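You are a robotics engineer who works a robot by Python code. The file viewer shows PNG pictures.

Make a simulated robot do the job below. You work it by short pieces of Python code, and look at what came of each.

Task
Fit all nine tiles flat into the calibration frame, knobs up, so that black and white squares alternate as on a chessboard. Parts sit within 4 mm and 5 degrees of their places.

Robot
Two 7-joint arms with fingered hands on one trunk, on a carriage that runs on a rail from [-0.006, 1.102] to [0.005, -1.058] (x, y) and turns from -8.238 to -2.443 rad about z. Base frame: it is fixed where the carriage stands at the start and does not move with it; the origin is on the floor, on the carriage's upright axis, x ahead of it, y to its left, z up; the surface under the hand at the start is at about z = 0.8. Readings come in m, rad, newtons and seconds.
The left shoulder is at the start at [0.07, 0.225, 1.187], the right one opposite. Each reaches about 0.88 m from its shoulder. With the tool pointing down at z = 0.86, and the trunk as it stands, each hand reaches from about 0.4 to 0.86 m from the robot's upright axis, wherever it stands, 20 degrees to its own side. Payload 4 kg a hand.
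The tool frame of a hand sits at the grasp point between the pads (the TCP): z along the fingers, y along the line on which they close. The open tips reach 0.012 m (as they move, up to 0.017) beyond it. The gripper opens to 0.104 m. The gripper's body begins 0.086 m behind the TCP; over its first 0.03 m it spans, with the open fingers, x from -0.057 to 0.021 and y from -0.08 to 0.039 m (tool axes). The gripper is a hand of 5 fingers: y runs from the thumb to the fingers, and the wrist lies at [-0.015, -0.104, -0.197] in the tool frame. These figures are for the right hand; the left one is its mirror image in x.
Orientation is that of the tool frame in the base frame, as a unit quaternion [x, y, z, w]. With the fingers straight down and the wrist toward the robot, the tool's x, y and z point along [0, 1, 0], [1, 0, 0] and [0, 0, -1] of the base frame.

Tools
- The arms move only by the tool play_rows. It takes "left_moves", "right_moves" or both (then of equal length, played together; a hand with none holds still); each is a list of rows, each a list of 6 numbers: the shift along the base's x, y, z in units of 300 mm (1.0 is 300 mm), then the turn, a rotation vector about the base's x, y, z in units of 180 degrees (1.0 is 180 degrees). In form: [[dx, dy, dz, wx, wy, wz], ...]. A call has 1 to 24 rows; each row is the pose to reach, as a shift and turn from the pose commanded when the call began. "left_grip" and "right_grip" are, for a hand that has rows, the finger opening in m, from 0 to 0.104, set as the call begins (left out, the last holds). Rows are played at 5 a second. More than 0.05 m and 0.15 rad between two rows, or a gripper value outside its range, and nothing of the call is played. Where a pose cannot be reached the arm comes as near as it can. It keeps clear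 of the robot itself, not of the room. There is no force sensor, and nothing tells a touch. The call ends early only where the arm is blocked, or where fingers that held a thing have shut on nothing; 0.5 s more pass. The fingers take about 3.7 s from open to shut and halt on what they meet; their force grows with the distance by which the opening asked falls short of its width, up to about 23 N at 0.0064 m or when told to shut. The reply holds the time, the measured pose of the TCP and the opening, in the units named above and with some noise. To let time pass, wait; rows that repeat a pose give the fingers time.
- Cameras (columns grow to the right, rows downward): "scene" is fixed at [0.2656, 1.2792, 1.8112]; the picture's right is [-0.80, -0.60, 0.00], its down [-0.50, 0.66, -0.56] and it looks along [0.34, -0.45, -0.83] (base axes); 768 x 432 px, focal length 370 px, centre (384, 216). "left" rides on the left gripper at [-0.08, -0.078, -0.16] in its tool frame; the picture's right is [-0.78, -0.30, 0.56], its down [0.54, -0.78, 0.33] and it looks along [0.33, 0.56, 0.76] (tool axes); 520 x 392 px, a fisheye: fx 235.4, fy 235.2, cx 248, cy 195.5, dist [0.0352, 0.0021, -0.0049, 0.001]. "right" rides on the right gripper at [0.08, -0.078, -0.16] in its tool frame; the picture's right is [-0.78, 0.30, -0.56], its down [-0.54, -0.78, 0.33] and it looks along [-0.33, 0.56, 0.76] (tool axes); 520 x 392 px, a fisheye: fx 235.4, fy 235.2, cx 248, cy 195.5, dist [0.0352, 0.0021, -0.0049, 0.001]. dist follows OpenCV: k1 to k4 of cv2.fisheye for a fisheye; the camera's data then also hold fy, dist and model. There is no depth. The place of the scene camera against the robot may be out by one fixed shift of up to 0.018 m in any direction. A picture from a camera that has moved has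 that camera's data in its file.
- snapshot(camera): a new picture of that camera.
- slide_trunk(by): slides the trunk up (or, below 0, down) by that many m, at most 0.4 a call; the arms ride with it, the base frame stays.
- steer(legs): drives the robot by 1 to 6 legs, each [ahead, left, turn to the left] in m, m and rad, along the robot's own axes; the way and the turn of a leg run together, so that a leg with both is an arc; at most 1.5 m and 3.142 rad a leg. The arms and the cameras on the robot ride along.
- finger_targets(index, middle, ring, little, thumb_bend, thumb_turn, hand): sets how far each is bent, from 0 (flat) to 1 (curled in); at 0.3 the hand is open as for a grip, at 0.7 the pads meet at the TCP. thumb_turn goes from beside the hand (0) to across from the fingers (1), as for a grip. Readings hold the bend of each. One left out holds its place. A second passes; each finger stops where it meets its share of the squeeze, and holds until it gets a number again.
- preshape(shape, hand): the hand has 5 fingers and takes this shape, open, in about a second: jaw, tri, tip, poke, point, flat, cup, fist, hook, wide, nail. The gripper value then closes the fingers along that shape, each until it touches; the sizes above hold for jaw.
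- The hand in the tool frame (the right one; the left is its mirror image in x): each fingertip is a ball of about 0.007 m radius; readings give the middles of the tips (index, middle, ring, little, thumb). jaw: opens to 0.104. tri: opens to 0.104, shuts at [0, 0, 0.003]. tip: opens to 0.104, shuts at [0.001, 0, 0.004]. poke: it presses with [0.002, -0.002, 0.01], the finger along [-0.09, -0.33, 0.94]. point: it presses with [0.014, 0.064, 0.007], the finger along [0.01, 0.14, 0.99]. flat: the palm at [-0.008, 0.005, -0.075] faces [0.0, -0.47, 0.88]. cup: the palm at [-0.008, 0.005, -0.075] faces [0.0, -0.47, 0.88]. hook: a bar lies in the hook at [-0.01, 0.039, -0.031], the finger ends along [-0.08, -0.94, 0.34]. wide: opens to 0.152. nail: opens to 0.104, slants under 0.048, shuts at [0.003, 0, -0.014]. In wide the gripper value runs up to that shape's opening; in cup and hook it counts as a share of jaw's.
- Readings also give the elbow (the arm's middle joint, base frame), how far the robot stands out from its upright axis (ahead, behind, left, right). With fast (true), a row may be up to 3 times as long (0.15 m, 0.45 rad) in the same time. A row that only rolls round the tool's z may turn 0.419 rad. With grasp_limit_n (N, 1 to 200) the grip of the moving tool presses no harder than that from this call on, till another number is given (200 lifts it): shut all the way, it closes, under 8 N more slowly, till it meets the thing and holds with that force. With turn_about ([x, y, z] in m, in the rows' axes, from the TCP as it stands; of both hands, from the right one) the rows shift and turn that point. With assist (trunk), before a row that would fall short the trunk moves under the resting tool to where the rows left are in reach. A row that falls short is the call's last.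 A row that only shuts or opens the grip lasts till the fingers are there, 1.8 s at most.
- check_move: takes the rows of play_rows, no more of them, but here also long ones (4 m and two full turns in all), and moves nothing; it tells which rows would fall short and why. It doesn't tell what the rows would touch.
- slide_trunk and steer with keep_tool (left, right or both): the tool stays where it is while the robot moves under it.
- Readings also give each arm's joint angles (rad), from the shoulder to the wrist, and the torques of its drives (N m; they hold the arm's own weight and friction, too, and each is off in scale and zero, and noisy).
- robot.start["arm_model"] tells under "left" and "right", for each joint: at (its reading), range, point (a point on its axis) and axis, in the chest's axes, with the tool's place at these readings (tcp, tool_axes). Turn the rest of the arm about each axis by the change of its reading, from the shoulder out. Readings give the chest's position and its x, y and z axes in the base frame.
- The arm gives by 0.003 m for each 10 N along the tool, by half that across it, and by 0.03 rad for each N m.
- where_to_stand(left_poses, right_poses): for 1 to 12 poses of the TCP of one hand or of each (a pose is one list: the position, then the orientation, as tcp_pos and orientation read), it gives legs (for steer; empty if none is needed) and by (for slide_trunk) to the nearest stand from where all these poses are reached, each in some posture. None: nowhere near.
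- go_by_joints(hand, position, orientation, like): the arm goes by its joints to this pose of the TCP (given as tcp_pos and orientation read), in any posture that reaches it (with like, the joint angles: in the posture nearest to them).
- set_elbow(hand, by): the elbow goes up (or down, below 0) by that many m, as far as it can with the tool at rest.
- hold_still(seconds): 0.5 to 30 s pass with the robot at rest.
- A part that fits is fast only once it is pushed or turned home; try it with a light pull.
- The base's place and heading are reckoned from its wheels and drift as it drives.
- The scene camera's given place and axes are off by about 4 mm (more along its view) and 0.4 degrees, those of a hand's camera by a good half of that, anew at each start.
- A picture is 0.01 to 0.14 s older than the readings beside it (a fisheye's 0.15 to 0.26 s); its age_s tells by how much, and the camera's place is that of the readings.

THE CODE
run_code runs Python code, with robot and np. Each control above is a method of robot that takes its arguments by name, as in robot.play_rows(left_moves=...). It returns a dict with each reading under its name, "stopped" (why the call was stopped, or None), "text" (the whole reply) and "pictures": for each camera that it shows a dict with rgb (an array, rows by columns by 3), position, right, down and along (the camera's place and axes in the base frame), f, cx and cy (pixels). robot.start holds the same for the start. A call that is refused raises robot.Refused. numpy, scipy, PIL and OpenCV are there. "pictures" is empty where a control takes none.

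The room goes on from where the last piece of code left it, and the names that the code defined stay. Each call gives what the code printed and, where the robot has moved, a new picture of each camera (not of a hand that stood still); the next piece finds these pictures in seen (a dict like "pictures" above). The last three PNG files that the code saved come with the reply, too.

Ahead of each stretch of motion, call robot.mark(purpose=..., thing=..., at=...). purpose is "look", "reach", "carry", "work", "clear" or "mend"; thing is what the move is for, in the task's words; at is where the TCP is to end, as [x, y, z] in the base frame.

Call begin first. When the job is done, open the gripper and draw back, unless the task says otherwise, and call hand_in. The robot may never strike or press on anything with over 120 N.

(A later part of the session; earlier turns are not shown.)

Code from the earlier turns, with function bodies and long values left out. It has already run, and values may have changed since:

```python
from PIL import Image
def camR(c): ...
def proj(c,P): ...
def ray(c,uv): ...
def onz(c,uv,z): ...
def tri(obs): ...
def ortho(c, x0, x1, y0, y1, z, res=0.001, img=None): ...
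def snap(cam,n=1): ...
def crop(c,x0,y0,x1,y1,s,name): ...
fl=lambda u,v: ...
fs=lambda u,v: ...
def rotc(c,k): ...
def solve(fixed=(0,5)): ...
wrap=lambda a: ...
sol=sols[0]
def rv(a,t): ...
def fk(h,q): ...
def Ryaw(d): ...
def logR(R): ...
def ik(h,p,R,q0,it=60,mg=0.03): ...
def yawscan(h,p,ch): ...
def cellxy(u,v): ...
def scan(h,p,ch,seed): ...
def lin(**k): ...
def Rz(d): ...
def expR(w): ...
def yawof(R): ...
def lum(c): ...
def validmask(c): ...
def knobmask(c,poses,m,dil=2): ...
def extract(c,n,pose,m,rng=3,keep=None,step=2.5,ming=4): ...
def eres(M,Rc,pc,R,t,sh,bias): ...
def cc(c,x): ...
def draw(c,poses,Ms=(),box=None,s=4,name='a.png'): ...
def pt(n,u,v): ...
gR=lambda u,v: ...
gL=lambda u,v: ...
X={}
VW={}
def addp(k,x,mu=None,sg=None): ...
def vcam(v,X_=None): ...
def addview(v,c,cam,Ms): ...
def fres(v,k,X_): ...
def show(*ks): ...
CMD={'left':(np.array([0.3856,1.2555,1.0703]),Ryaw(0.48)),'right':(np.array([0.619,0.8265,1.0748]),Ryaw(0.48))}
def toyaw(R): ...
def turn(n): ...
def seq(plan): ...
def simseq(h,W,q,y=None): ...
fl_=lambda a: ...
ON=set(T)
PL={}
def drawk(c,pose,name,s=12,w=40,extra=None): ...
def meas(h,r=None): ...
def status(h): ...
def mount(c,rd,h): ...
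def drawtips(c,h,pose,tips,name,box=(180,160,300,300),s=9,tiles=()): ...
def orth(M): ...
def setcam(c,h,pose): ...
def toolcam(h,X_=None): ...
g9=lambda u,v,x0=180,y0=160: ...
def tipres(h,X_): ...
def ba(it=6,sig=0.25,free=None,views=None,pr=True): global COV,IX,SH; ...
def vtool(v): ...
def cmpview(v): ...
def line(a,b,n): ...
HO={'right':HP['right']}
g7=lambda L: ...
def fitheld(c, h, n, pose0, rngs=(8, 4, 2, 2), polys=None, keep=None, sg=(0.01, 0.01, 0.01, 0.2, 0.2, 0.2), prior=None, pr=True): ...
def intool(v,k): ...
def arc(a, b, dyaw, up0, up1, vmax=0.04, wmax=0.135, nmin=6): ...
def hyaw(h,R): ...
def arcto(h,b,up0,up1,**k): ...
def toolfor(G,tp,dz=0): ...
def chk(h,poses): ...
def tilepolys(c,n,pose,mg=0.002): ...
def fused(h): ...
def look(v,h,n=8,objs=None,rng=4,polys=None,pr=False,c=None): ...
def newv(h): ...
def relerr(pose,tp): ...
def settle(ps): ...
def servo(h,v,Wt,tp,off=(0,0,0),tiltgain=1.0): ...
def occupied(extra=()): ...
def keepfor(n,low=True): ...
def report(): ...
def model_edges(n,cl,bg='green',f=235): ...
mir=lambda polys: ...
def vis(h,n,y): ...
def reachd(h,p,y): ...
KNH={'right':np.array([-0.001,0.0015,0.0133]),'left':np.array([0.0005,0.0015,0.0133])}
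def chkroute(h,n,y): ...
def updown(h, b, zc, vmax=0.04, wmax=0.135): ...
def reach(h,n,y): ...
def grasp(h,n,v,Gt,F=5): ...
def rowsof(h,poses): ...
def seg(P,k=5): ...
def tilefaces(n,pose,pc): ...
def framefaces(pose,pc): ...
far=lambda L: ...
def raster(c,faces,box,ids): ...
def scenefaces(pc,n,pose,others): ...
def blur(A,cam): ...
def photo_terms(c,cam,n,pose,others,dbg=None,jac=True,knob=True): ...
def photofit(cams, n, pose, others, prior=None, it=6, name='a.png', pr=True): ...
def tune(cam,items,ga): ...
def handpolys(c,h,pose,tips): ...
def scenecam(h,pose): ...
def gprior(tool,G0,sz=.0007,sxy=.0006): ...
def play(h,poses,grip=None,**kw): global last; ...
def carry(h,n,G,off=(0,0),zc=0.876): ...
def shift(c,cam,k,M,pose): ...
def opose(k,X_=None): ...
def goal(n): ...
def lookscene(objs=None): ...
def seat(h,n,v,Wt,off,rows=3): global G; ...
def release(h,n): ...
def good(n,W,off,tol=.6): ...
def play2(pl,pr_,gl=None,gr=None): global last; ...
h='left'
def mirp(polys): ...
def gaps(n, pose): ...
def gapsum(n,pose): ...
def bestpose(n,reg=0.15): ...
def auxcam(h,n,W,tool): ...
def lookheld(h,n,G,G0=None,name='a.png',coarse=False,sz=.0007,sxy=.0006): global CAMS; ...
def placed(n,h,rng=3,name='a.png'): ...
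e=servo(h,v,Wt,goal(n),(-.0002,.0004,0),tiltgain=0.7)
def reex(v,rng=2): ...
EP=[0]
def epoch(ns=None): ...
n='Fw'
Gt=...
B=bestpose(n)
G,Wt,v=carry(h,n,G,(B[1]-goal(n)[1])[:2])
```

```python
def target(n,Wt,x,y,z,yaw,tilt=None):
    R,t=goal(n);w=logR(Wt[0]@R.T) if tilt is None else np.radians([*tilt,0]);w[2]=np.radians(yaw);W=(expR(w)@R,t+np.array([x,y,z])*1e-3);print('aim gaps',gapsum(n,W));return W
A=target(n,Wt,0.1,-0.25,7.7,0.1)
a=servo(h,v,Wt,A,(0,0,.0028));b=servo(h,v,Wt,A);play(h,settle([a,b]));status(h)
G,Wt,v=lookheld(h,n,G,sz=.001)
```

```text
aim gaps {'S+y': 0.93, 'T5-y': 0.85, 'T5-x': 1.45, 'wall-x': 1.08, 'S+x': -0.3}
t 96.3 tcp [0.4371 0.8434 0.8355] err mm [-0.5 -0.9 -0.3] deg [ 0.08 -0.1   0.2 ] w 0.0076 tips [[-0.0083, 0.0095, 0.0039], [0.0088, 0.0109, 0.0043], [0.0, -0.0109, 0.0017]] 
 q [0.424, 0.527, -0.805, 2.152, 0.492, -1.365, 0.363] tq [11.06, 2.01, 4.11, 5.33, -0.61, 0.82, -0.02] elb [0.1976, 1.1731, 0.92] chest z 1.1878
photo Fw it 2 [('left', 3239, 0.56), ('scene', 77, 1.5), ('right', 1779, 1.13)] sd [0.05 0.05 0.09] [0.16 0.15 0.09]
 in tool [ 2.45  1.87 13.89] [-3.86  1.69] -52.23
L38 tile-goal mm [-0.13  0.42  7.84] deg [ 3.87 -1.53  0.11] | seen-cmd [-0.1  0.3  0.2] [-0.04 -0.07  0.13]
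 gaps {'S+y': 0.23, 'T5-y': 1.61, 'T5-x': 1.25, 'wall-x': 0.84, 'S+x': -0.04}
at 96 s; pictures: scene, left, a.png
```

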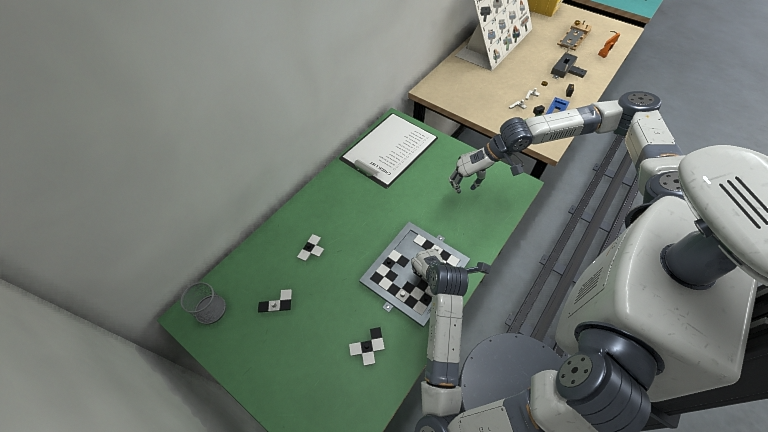

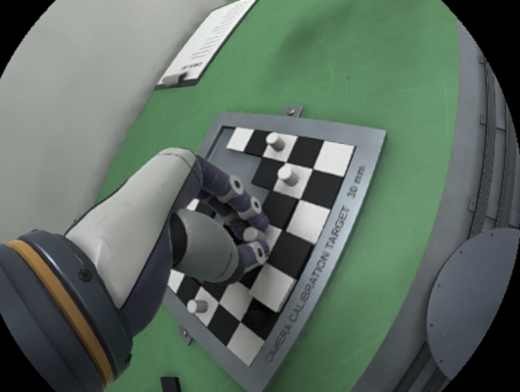

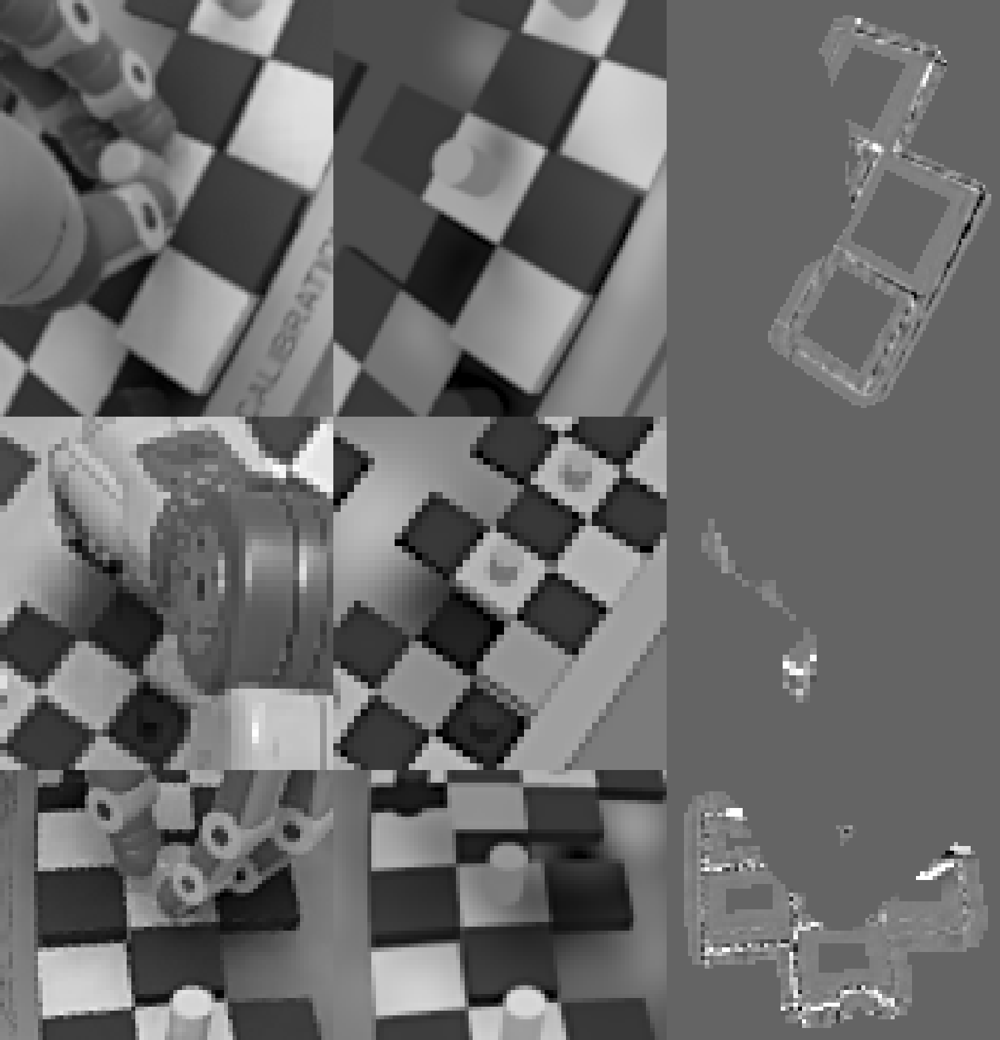

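```python
A=target(n,Wt,-0.9,-0.4,7.4,0.1);A2=target(n,Wt,-0.8,-0.2,4.8,0.1,(2.5,-1));A3=target(n,Wt,-0.7,0,2.2,0.1,(.8,-.3))
play(h,settle([servo(h,v,Wt,x) for x in(A,A2,A3)]));status(h)
G,Wt,v=lookheld(h,n,G,sz=.0012)
```

```text
aim gaps {'S+y': 1.05, 'T5-y': 0.81, 'T5-x': 0.45, 'wall-x': 0.08, 'S+x': 0.72}
aim gaps {'S+y': 0.98, 'T5-y': 0.8, 'T5-x': 0.47, 'wall-x': 0.13, 'S+x': 0.68}
aim gaps {'S+y': 0.96, 'T5-y': 0.77, 'T5-x': 0.47, 'wall-x': 0.16, 'S+x': 0.66}
t 97.7 tcp [0.4382 0.844  0.8313] err mm [ 0.9 -0.6  1.1] deg [0.13 0.13 0.24] w 0.0077 tips [[-0.0088, 0.0086, 0.0044], [0.0088, 0.0109, 0.0043], [-0.0003, -0.0098, 0.0022]] 
 q [0.401, 0.543, -0.777, 2.135, 0.545, -1.312, 0.354] tq [10.71, 2.33, 3.33, 5.27, -0.27, 0.39, -0.01] elb [0.1925, 1.1784, 0.9187] chest z 1.1878
photo Fw it 5 [('left', 3235, 0.63), ('scene', 0, 0.0), ('right', 1676, 1.17)] sd [0.04 0.03 0.08] [0.13 0.13 0.06]
 in tool [ 2.14  1.85 13.27] [-1.26  4.83] -52.02
L39 tile-goal mm [-0.72 -0.48  3.39] deg [0.75 3.98 0.24] | seen-cmd [ 0.1 -0.   0.8] [0.07 0.15 0.18]
 gaps {'S+y': 1.41, 'T5-y': 0.34, 'T5-x': 0.07, 'wall-x': -0.33, 'S+x': 1.17}
at 98 s; pictures: scene, left, a.png
```

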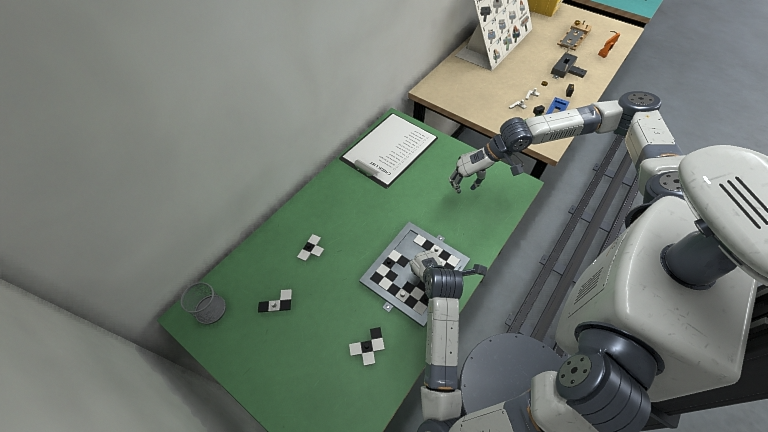

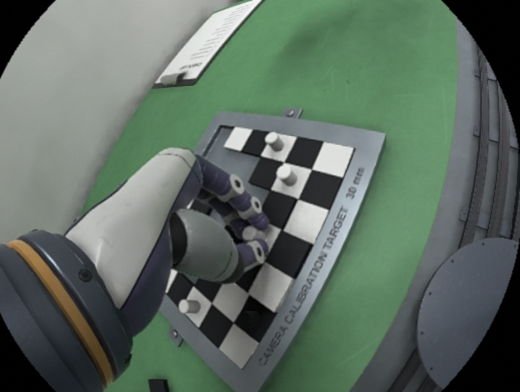

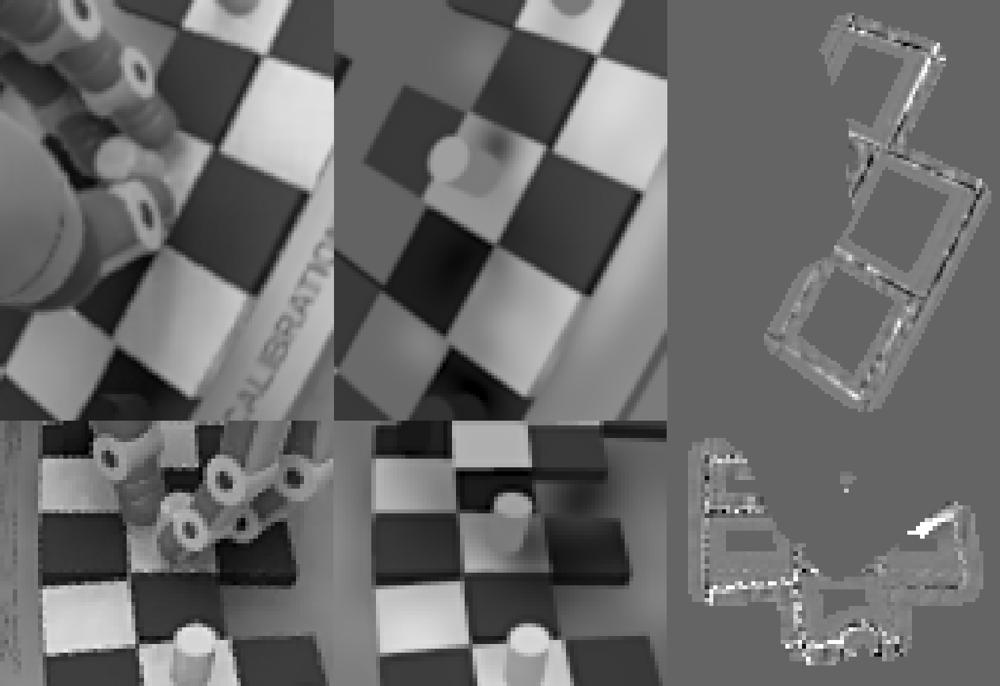

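```python
A=target(n,Wt,0.15,-0.1,3.4,0.0);A2=target(n,Wt,-0.05,0,2.2,0.0,(.4,1.5));A3=target(n,Wt,-0.3,0,0.6,0.0,(0,0))
play(h,settle([servo(h,v,Wt,x) for x in(A,A2,A3)]));status(h)
G,Wt,v=lookheld(h,n,G,sz=.0012)
```

```text
aim gaps {'S+y': 1.09, 'T5-y': 0.65, 'T5-x': 0.76, 'wall-x': 0.7, 'S+x': 0.24}
aim gaps {'S+y': 1.03, 'T5-y': 0.69, 'T5-x': 0.83, 'wall-x': 0.7, 'S+x': 0.19}
aim gaps {'S+y': 1.08, 'T5-y': 0.65, 'T5-x': 0.75, 'wall-x': 0.61, 'S+x': 0.28}
t 98.8 tcp [0.4375 0.8445 0.8272] err mm [ 0.7 -0.8 -0. ] deg [0.04 0.1  0.09] w 0.0077 tips [[-0.0088, 0.0086, 0.0044], [0.0088, 0.0109, 0.0043], [-0.0003, -0.0098, 0.0022]] 
 q [0.353, 0.567, -0.78, 2.162, 0.476, -1.227, 0.344] tq [10.05, 3.48, 4.03, 5.26, -0.4, 0.56, 0.0] elb [0.1762, 1.1841, 0.9163] chest z 1.1878
photo Fw it 2 [('left', 2984, 0.65), ('scene', 31, 1.24), ('right', 1587, 1.06)] sd [0.05 0.06 0.08] [0.17 0.14 0.1 ]
 in tool [ 1.94  1.63 13.45] [-1.32  5.11] -52.06
L40 tile-goal mm [-0.32 -0.02  0.06] deg [ 0.01  0.01 -0.25] | seen-cmd [0.3 0.  0.5] [-0.16 -0.03 -0.01]
 gaps {'S+y': 1.17, 'T5-y': 0.59, 'T5-x': 0.54, 'wall-x': 0.53, 'S+x': 0.25}
at 99 s; pictures: scene, left, a.png
```

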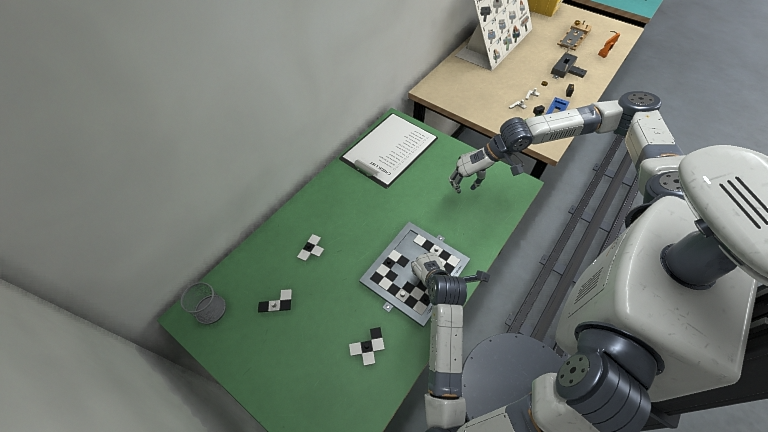

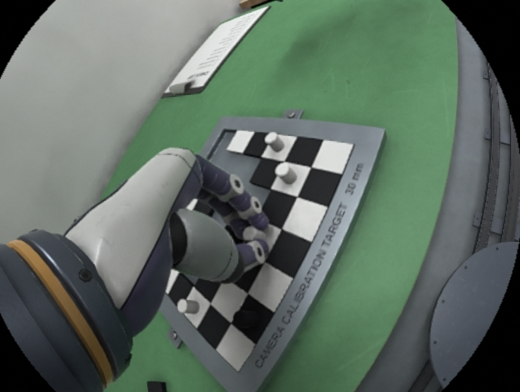

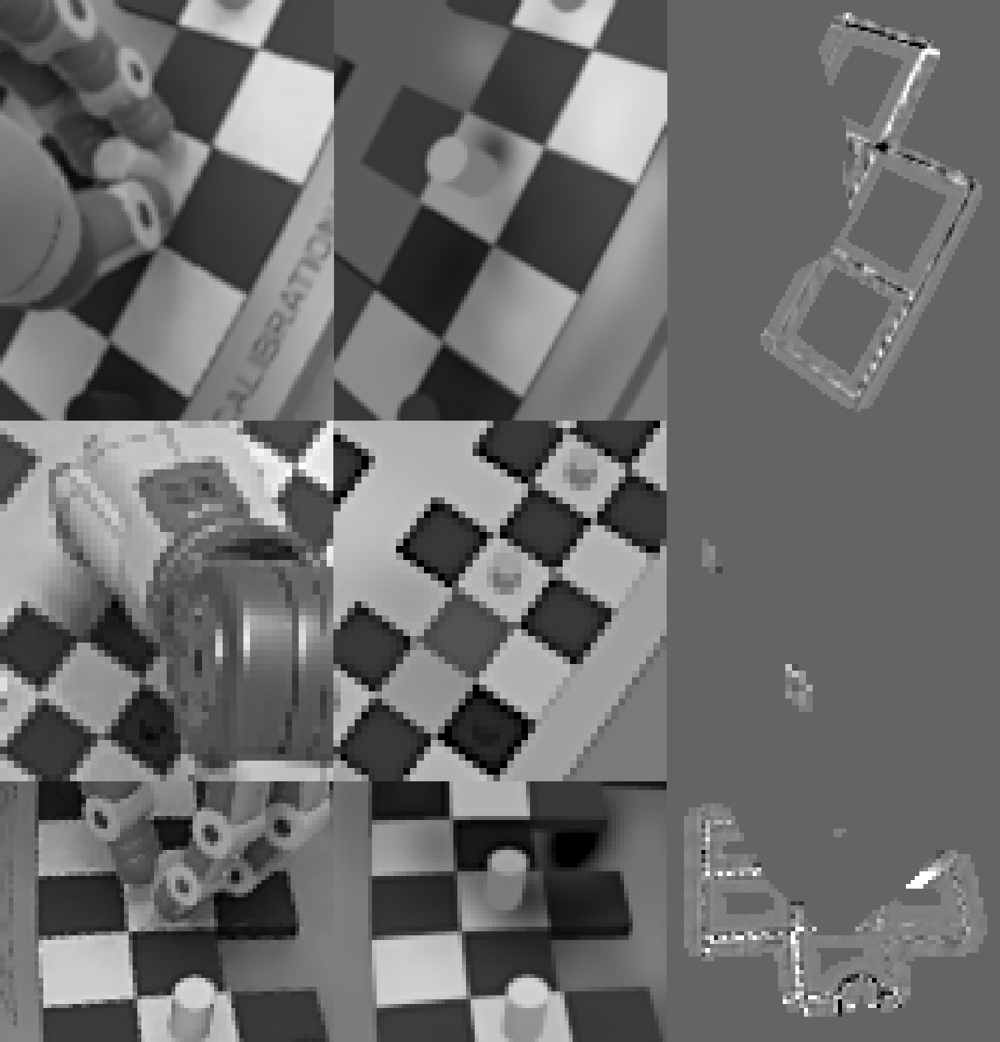

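```python
epoch(['S','T5']);v=release(h,n)
n='L'
if chkroute(h,n,-84):
    v,Gt=reach(h,n,-84);lookscene();vP=newv('right');cP=look(vP,'right',n=12,objs=['frame','Fb']+list(PL.values()));report()
```

```text
t 100.4 tcp [0.4385 0.8441 0.829 ] err mm [ 1.7 -1.2  1.8] deg [-0.01 -0.05  0.09] w 0.0312 tips [[-0.0086, 0.0217, 0.0049], [0.0095, 0.0218, 0.0039], [0.0, -0.0221, 0.0022]] 
 q [0.356, 0.565, -0.778, 2.162, 0.478, -1.23, 0.346] tq [9.71, 3.24, 3.35, 4.82, -0.39, 0.3, -0.05] elb [0.1787, 1.1848, 0.9183] chest z 1.1878
photo Fw it 3 [('left', 3449, 0.7), ('right', 1620, 1.41)] sd [0.05 0.04 0.07] [0.17 0.15 0.09]
free fit [-0.37 -0.09  0.08] [ 0.31 -0.14 -0.18]
  placed I [0.21 0.06] -0.42
  placed T5 [ 0.23 -0.41] 0.45
  placed U [ 0.68 -0.01] 0.26
  placed S [-0.42  0.17] 0.16
  placed Y [-0.78 -0.75] -0.14
  placed Fw [-0.31  0.01] -0.26
11 rows: every row is in reach
t 104.1 tcp [0.7391 1.1692 0.8428] err mm [ 0.7 -1.7 -0.4] deg [-0.   -0.   -0.04] w 0.0299 tips [[-0.0086, 0.0217, 0.0049], [0.0095, 0.0218, 0.0039], [0.0, -0.0221, 0.0022]] 
 q [0.962, 0.342, -0.469, 0.843, 0.059, -1.3, 0.955] tq [21.04, 4.28, 2.19, 6.4, -0.91, 0.48, 0.05] elb [0.3391, 1.1218, 1.0184] chest z 1.1885
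L42 knob in tool [ 1.11  1.22 35.1 ]
L42 seen-read mm [0.  1.8 0.4] mrad [0.8 0.1 3.1] | fk-read [0.6 0.2 1. ] [ 0.7 -1.8  0.3]
  placed I [0.21 0.06] -0.42
  placed T5 [ 0.18 -0.39] 0.4
  placed U [ 0.67 -0.01] 0.26
  placed S [-0.39  0.2 ] 0.16
  placed Y [-0.78 -0.76] -0.14
  placed Fw [-0.31 -0.02] -0.37
at 104 s; pictures: scene, left, a.png
```

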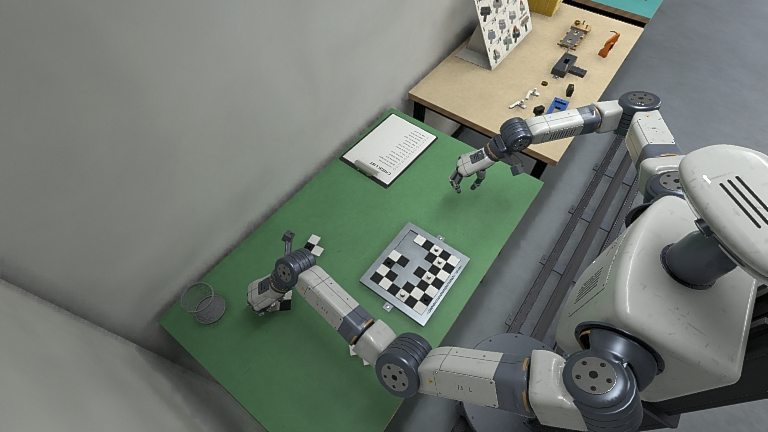

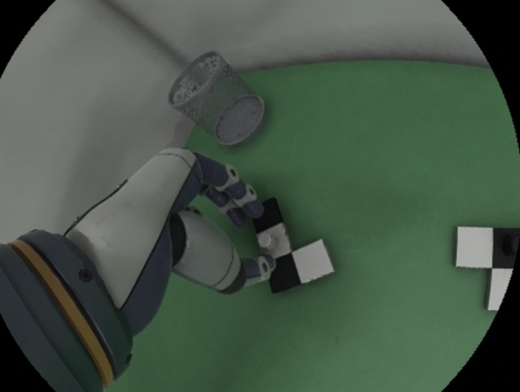

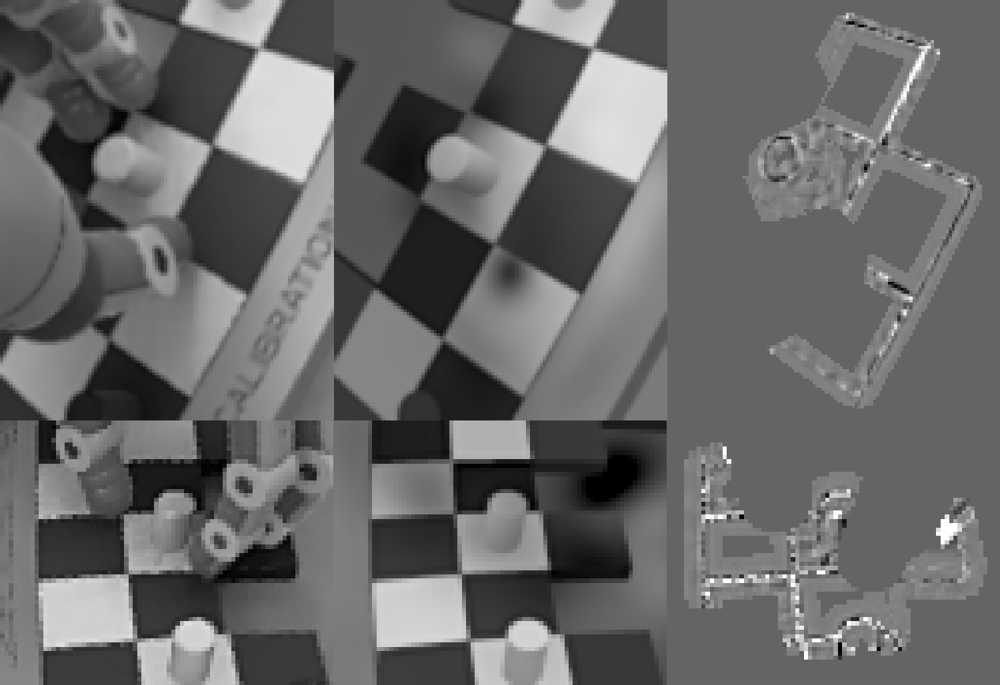

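```python
epoch(['I','Y']);KNH['left']=np.array([0.001,0.002,0.013])
G=G0=grasp(h,n,v,Gt,F=5);B=bestpose(n)
G,Wt,v=carry(h,n,G,(B[1]-goal(n)[1])[:2]);report();B=bestpose(n)
```

```text
t 106.5 tcp [0.7388 1.1702 0.8206] err mm [ 1.  -0.2 -0.5] deg [ 0.11 -0.04 -0.04] w 0.0097 tips [[-0.0084, 0.0108, 0.0032], [0.0087, 0.0118, 0.0029], [0.0009, -0.0099, 0.0022]] 
 q [0.944, 0.33, -0.471, 0.803, 0.047, -1.25, 0.972] tq [21.46, 3.94, 2.16, 6.07, -0.85, 0.4, -0.01] elb [0.3348, 1.1152, 1.0118] chest z 1.1885
held L N 89 res 0.08 out 0 t [ 0.65  2.7  12.62] normal deg [0.13 0.18] yaw 176.24 sd [0.22 0.17 0.48] [0.37 0.53 0.17]
turned in closing 2.0
best L [-0.14 -0.03  0.41] {'I-x': 0.58, 'wall-y': 0.71, 'wall+x': 0.74, 'U+y': 0.9}
25 rows: every row is in reach
t 112.1 tcp [0.5609 0.7878 0.8392] err mm [ 0.9 -0.5 -0.7] deg [-0.06  0.02  0.03] w 0.0092 tips [[-0.0084, 0.0108, 0.0032], [0.0087, 0.0118, 0.0029], [0.0, -0.0101, 0.0025]] 
 q [0.817, 0.241, -0.78, 1.36, 1.171, -1.37, -0.801] tq [18.34, 0.25, 4.75, 5.64, 0.26, 0.51, 0.04] elb [0.3164, 1.0814, 0.972] chest z 1.1878
held L N 90 res 0.24 out 19 t [-0.24  1.96 11.52] normal deg [1.42 0.31] yaw 173.18 sd [0.26 0.33 0.59] [0.42 0.67 0.23]
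photo L it 7 [('left', 2793, 0.67), ('scene', 0, 0.0), ('right', 1387, 1.18)] sd [0.04 0.04 0.07] [0.11 0.16 0.06]
 in tool [ 0.85  2.48 12.35] [-0.01 -0.69] 173.88
L45 tile-goal mm [ 0.03  0.57 12.44] deg [-0.93 -0.13 -2.31] | seen-cmd [-0.   0.4 -0.8] [-0.07  0.09  0.04]
 gaps {'I-x': -1.09, 'wall-y': 0.78, 'wall+x': -0.91, 'U+y': -1.49}
  placed I [ 0.32 -0.06] -0.19
  placed T5 [ 0.17 -0.47] 0.32
  placed U [ 0.64 -0.02] 0.23
  placed S [-0.48  0.34] 0.11
  placed Y [-0.71 -0.5 ] -0.1
  placed Fw [-0.32  0.04] -0.34
best L [-0.11 -0.04  0.43] {'I-x': 0.56, 'wall-y': 0.71, 'wall+x': 0.7, 'U+y': 0.88}
at 112 s; pictures: scene, left, a.png, b.png
```

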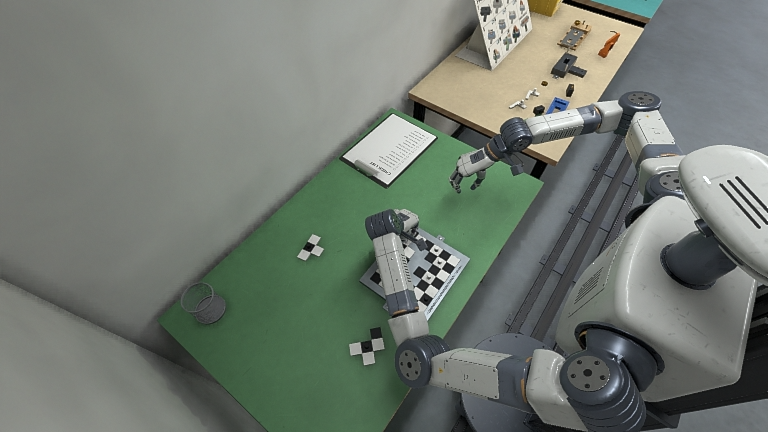

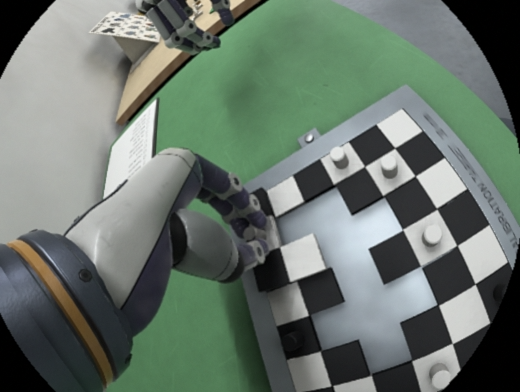

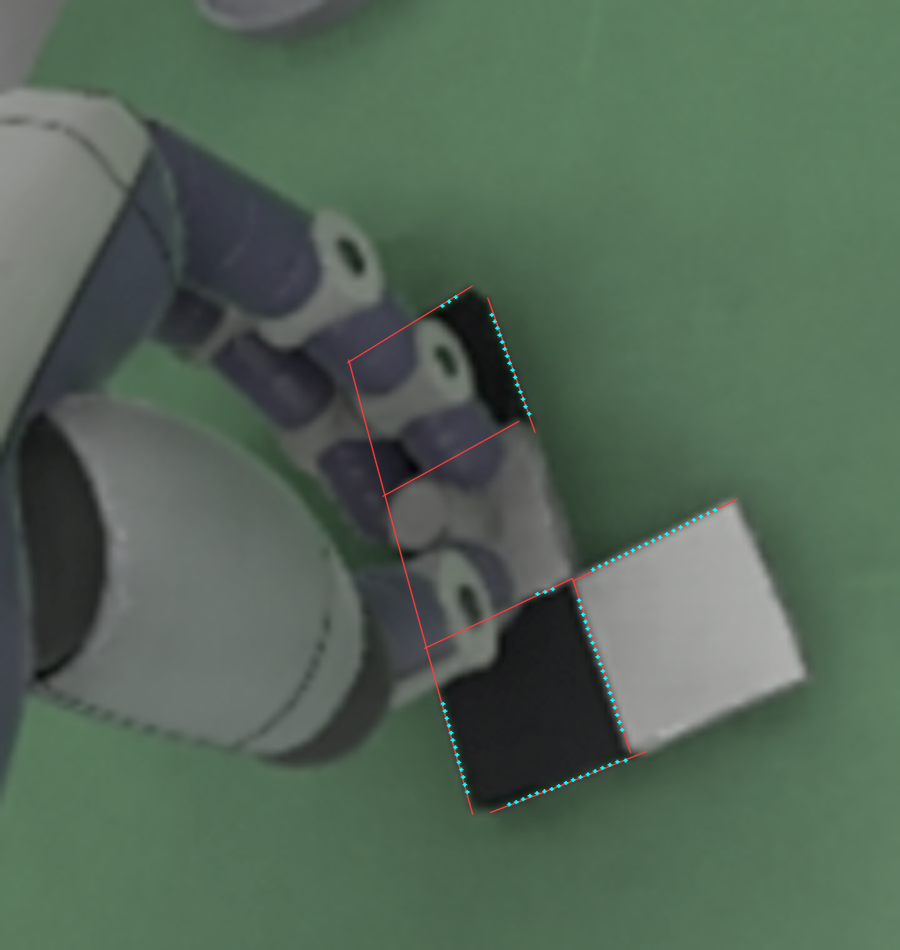

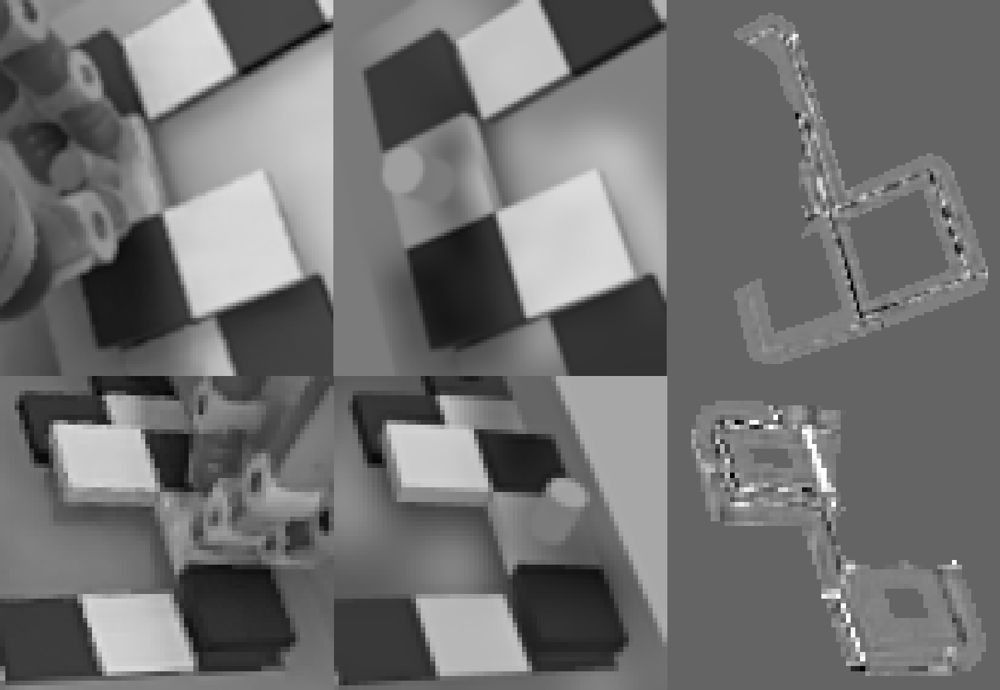

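```python
a=servo(h,v,Wt,B,(0,0,.0088));play(h,settle(line(CMD[h],a,2)));status(h)
G,Wt,v=lookheld(h,n,G);B=bestpose(n)
```

```text
t 113.0 tcp [0.5607 0.7871 0.8367] err mm [ 0.9 -0.3  0.4] deg [ 0.4  -0.17  0.16] w 0.0076 tips [[-0.0085, 0.0099, 0.0035], [0.0086, 0.0111, 0.004], [0.0004, -0.0109, 0.0029]] 
 q [0.812, 0.239, -0.791, 1.375, 1.129, -1.358, -0.738] tq [17.96, 0.17, 4.62, 5.52, 0.21, 0.57, 0.02] elb [0.3148, 1.0824, 0.9683] chest z 1.1878
photo L it 4 [('left', 2817, 0.61), ('scene', 0, 0.0), ('right', 1411, 0.92)] sd [0.04 0.04 0.07] [0.11 0.15 0.06]
 in tool [ 0.67  2.53 13.52] [-0.29 -0.62] 173.87
L46 tile-goal mm [0.22 0.12 8.51] deg [ 0.4  -0.39  0.46] | seen-cmd [0.5 0.5 0.1] [ 0.22 -0.04  0.1 ]
 gaps {'I-x': 0.98, 'wall-y': 0.91, 'wall+x': 0.29, 'U+y': 0.67}
best L [-0.12 -0.04  0.43] {'I-x': 0.58, 'wall-y': 0.72, 'wall+x': 0.71, 'U+y': 0.88}
at 113 s; pictures: scene, a.png
```

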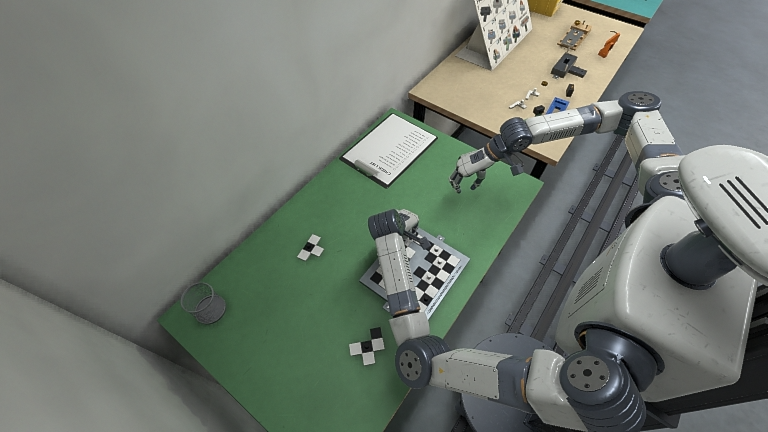

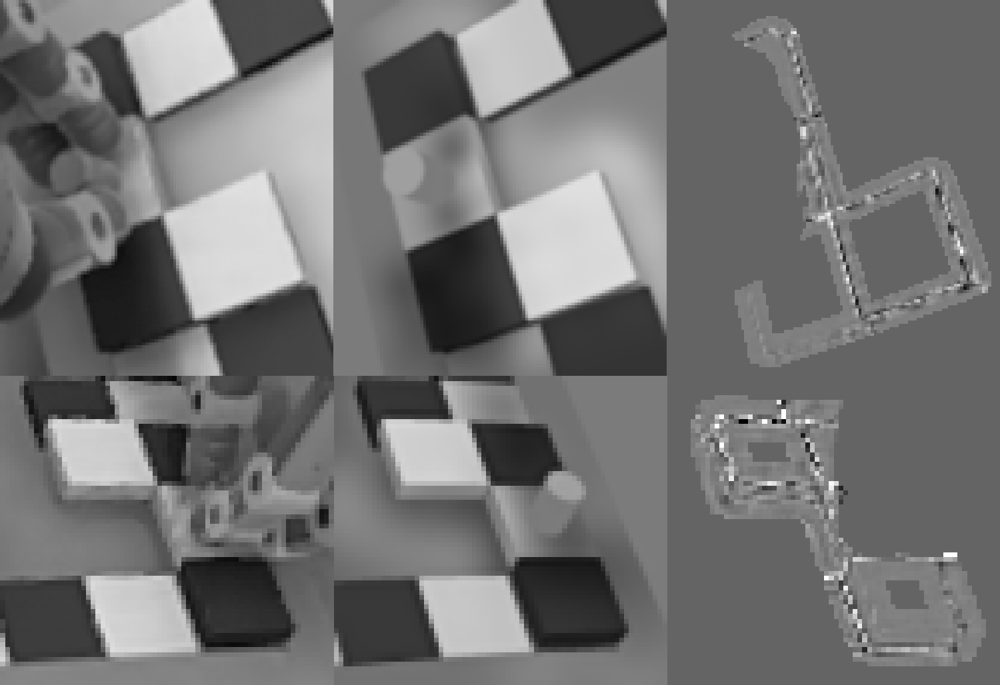

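```python
a=servo(h,v,Wt,B,(0,0,.007),tiltgain=0);b=servo(h,v,Wt,B,(0,0,.0035),tiltgain=0);play(h,settle([a,b]));status(h)
G,Wt,v=lookheld(h,n,G,sz=.0012)
```

```text
t 113.9 tcp [0.5604 0.7878 0.8314] err mm [1.  0.5 0.1] deg [ 0.4  -0.17  0.2 ] w 0.0074 tips [[-0.0085, 0.0099, 0.0035], [0.0086, 0.0111, 0.004], [0.0004, -0.0109, 0.0029]] 
 q [0.806, 0.239, -0.792, 1.368, 1.127, -1.351, -0.747] tq [18.18, -0.58, 4.73, 5.66, 0.24, 0.52, 0.02] elb [0.3129, 1.0832, 0.9669] chest z 1.1878
photo L it 1 [('left', 2804, 0.63), ('scene', 0, 0.0), ('right', 1371, 1.02)] sd [0.04 0.04 0.08] [0.11 0.16 0.07]
 in tool [ 0.65  2.52 13.46] [-0.18 -0.8 ] 174.0
L47 tile-goal mm [-0.16  0.33  3.63] deg [ 0.23 -0.3   0.59] | seen-cmd [0.5 0.8 0.2] [ 0.23 -0.04  0.12]
 gaps {'I-x': 0.63, 'wall-y': 1.08, 'wall+x': 0.59, 'U+y': 0.44}
at 114 s; pictures: scene, left, a.png
```

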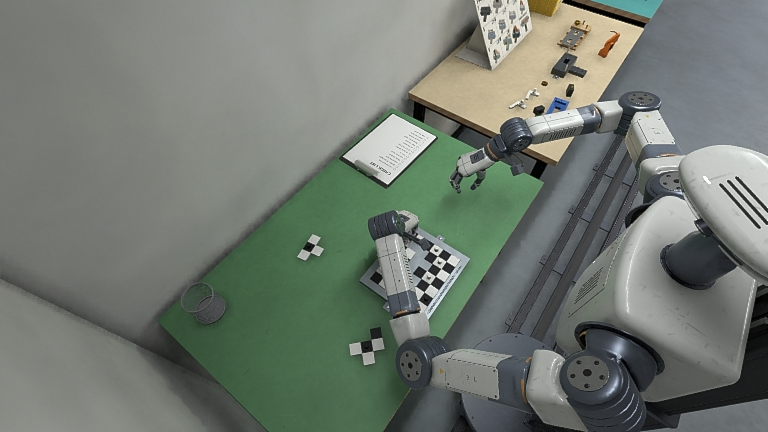

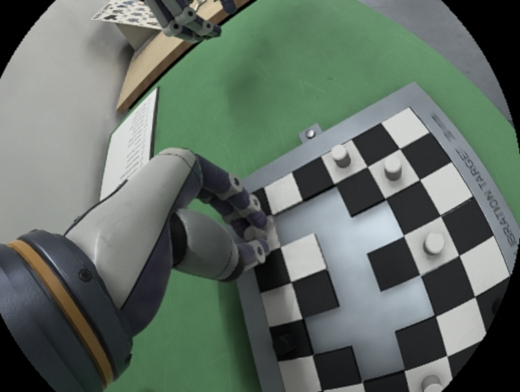

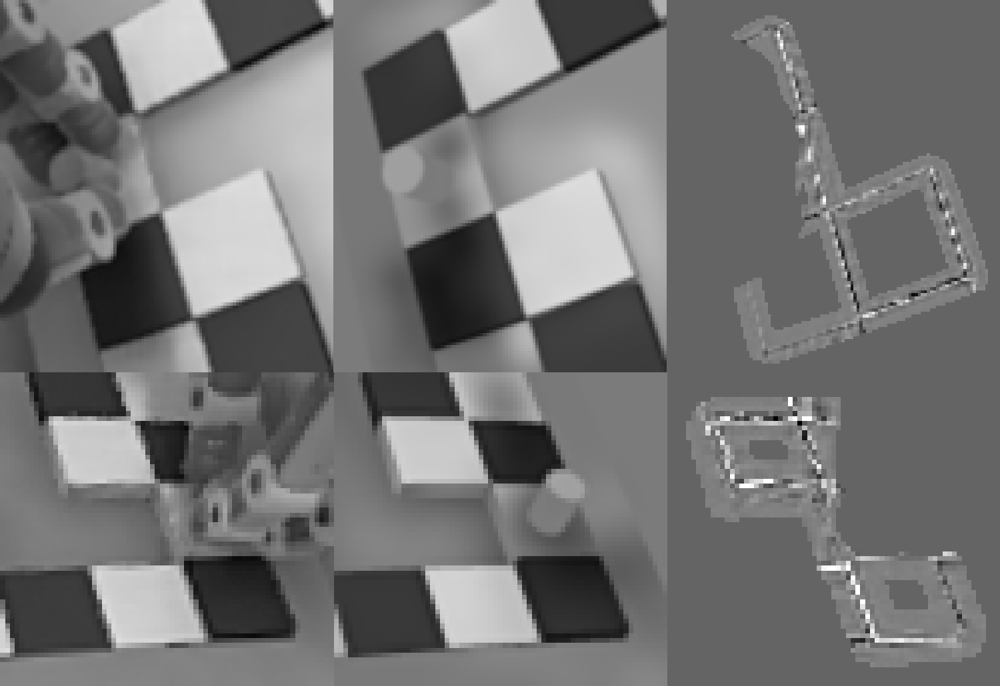

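```python
e=servo(h,v,Wt,goal(n),(.0005,.0004,0),tiltgain=0);play(h,line(CMD[h],e,3));epoch(['U','I']);v=release(h,n)
e=relerr(opose(PL[n]),goal(n));assert abs(e[0]).max()<1.2
n='T4'
if chkroute(h,n,-114):
    v,Gt=reach(h,n,-114);lookscene();vP=newv('right');cP=look(vP,'right',n=12,objs=['frame','Fb']+list(PL.values()));report()
```

```text
t 116.3 tcp [0.5614 0.7875 0.8277] err mm [1.3 0.1 0. ] deg [ 0.28 -0.06  0.33] w 0.0301 tips [[-0.0084, 0.0221, 0.0041], [0.0094, 0.0219, 0.0037], [0.0, -0.0228, 0.0026]] 
 q [0.805, 0.236, -0.794, 1.354, 1.131, -1.346, -0.764] tq [18.26, -0.19, 4.54, 5.41, 0.24, 0.49, 0.0] elb [0.3151, 1.0804, 0.9631] chest z 1.1878
photo L it 5 [('left', 3416, 0.89), ('right', 1269, 1.13)] sd [0.04 0.04 0.09] [0.17 0.18 0.07]
free fit [ 0.17 -0.38  0.31] [ 0.13 -0.17 -0.29]
  placed I [ 0.3  -0.24] 0.06
  placed T5 [ 0.11 -0.49] 0.32
  placed U [ 0.53 -0.08] 0.15
  placed S [-0.59  0.36] 0.11
  placed Y [-0.78 -0.46] -0.11
  placed Fw [-0.4   0.07] -0.31
  placed L [ 0.14 -0.51] -0.5
11 rows: every row is in reach
t 119.6 tcp [0.7894 0.9778 0.8441] err mm [ 0.2 -0.1  0.9] deg [ 0.16 -0.02 -0.18] w 0.0301 tips [[-0.0084, 0.0221, 0.0041], [0.0094, 0.0219, 0.0037], [0.0, -0.0228, 0.0026]] 
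 q [1.112, 0.161, -0.62, 0.579, 0.651, -0.937, -0.059] tq [22.77, 1.7, 1.97, 6.3, -0.3, 0.69, 0.03] elb [0.3737, 1.0567, 1.054] chest z 1.1878
L49 knob in tool [ 1.09  2.32 34.77]
L49 seen-read mm [-0.5  0.  -1.1] mrad [-2.   1.   2.8] | fk-read [-0.2 -0.8 -1.5] [-1.1  0.5  1.9]
  placed I [ 0.29 -0.18] -0.0
  placed T5 [ 0.11 -0.48] 0.31
  placed U [ 0.53 -0.09] 0.16
  placed S [-0.58  0.36] 0.1
  placed Y [-0.77 -0.46] -0.12
  placed Fw [-0.39  0.07] -0.32
  placed L [ 0.15 -0.49] -0.5
at 120 s; pictures: scene, left, a.png
```

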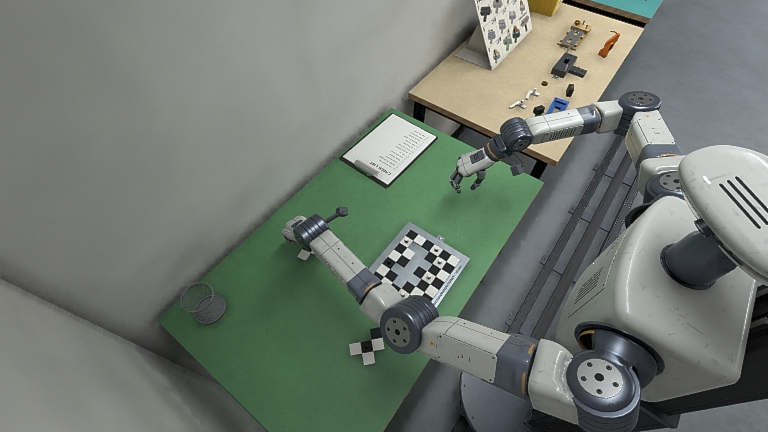

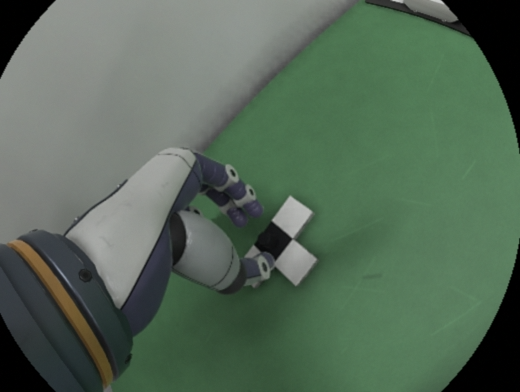

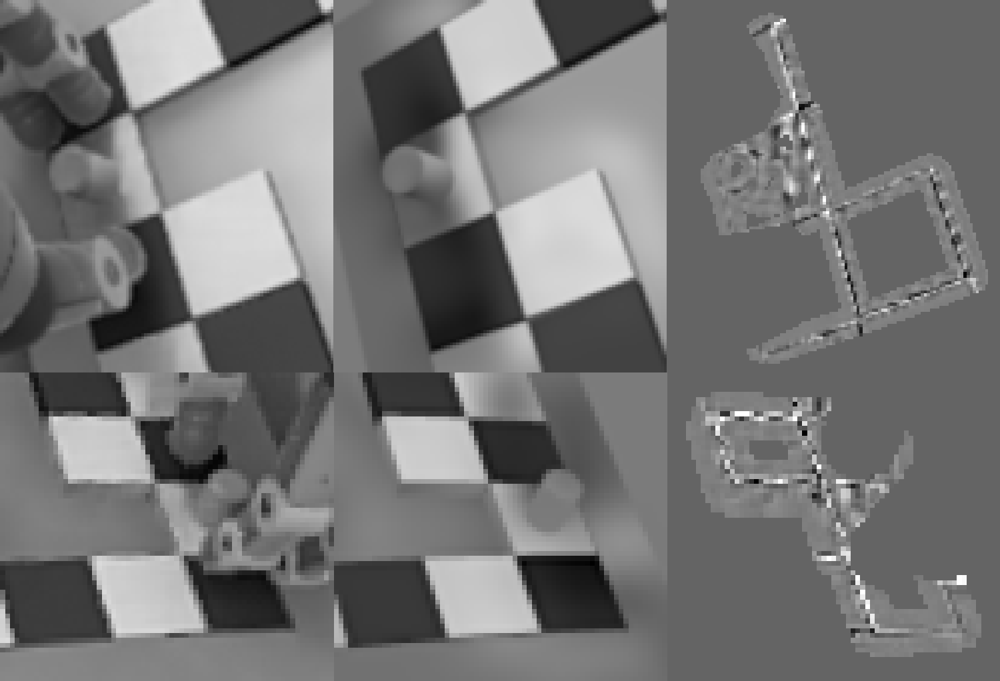

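```python
G=G0=grasp(h,n,v,Gt,F=5);B=bestpose(n)
G,Wt,v=carry(h,n,G,(B[1]-goal(n)[1])[:2]);report();B=bestpose(n)
```

```text
t 122.1 tcp [0.7911 0.9774 0.8214] err mm [ 1.6 -0.5  0. ] deg [ 0.16 -0.02 -0.27] w 0.009 tips [[-0.0085, 0.0111, 0.0044], [0.0087, 0.0097, 0.0034], [-0.0016, -0.0102, 0.0027]] 
 q [1.112, 0.136, -0.614, 0.496, 0.66, -0.873, -0.099] tq [23.11, 1.3, 1.93, 6.14, -0.2, 0.7, 0.01] elb [0.3746, 1.0479, 1.0511] chest z 1.1878
held T4 N 109 res 0.12 out 6 t [-0.16  1.87 12.22] normal deg [ 0.62 -0.06] yaw -63.77 sd [0.17 0.25 0.38] [0.55 0.63 0.3 ]
turned in closing 1.9
best T4 [-0.06 -0.32  0.  ] {'U-y': 0.72, 'U+x': 1.37, 'U+y': 1.01, 'S-x': 1.33, 'Fw-y': 0.59, 'Y+y': 0.67, 'Y-x': 1.65}
21 rows: every row is in reach
t 126.4 tcp [0.5032 0.876  0.8383] err mm [ 1.9 -0.6 -1.3] deg [-0.02  0.05  0.  ] w 0.0075 tips [[-0.0078, 0.0094, 0.0045], [0.0089, 0.0093, 0.0036], [0.0005, -0.0109, 0.003]] 
 q [0.777, 0.405, -0.745, 1.454, 1.417, -1.66, -1.292] tq [17.1, 2.4, 4.98, 4.97, 0.4, 0.26, 0.04] elb [0.2981, 1.1377, 0.9711] chest z 1.1882
held T4 N 87 res 0.11 out 9 t [-0.04  1.84 11.78] normal deg [ 0.12 -0.32] yaw -65.99 sd [0.23 0.27 0.47] [0.55 0.62 0.33]
photo T4 it 5 [('left', 2825, 0.62), ('scene', 214, 2.15), ('right', 1106, 1.03)] sd [0.03 0.04 0.05] [0.15 0.09 0.06]
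 in tool [ 0.68  2.41 13.13] [-0.32 -0.87] -65.91
L52 tile-goal mm [ 1.03 -0.51 12.17] deg [-1.23 -0.59 -2.14] | seen-cmd [0.5 0.7 0.1] [-0.11 -0.08  0.  ]
 gaps {'U-y': -1.21, 'U+x': -1.44, 'U+y': 1.88, 'S-x': 2.0, 'Fw-y': 1.07, 'Y+y': -0.57, 'Y-x': 3.48}
  placed I [ 0.27 -0.22] 0.0
  placed T5 [ 0.11 -0.54] 0.31
  placed U [ 0.52 -0.15] 0.15
  placed S [-0.57  0.32] 0.06
  placed Y [-0.79 -0.52] -0.13
  placed Fw [-0.39  0.01] -0.31
  placed L [ 0.13 -0.54] -0.5
best T4 [-0.07 -0.38 -0.  ] {'U-y': 0.72, 'U+x': 1.38, 'U+y': 1.01, 'S-x': 1.35, 'Fw-y': 0.59, 'Y+y': 0.66, 'Y-x': 1.66}
at 126 s; pictures: scene, left, a.png, b.png
```

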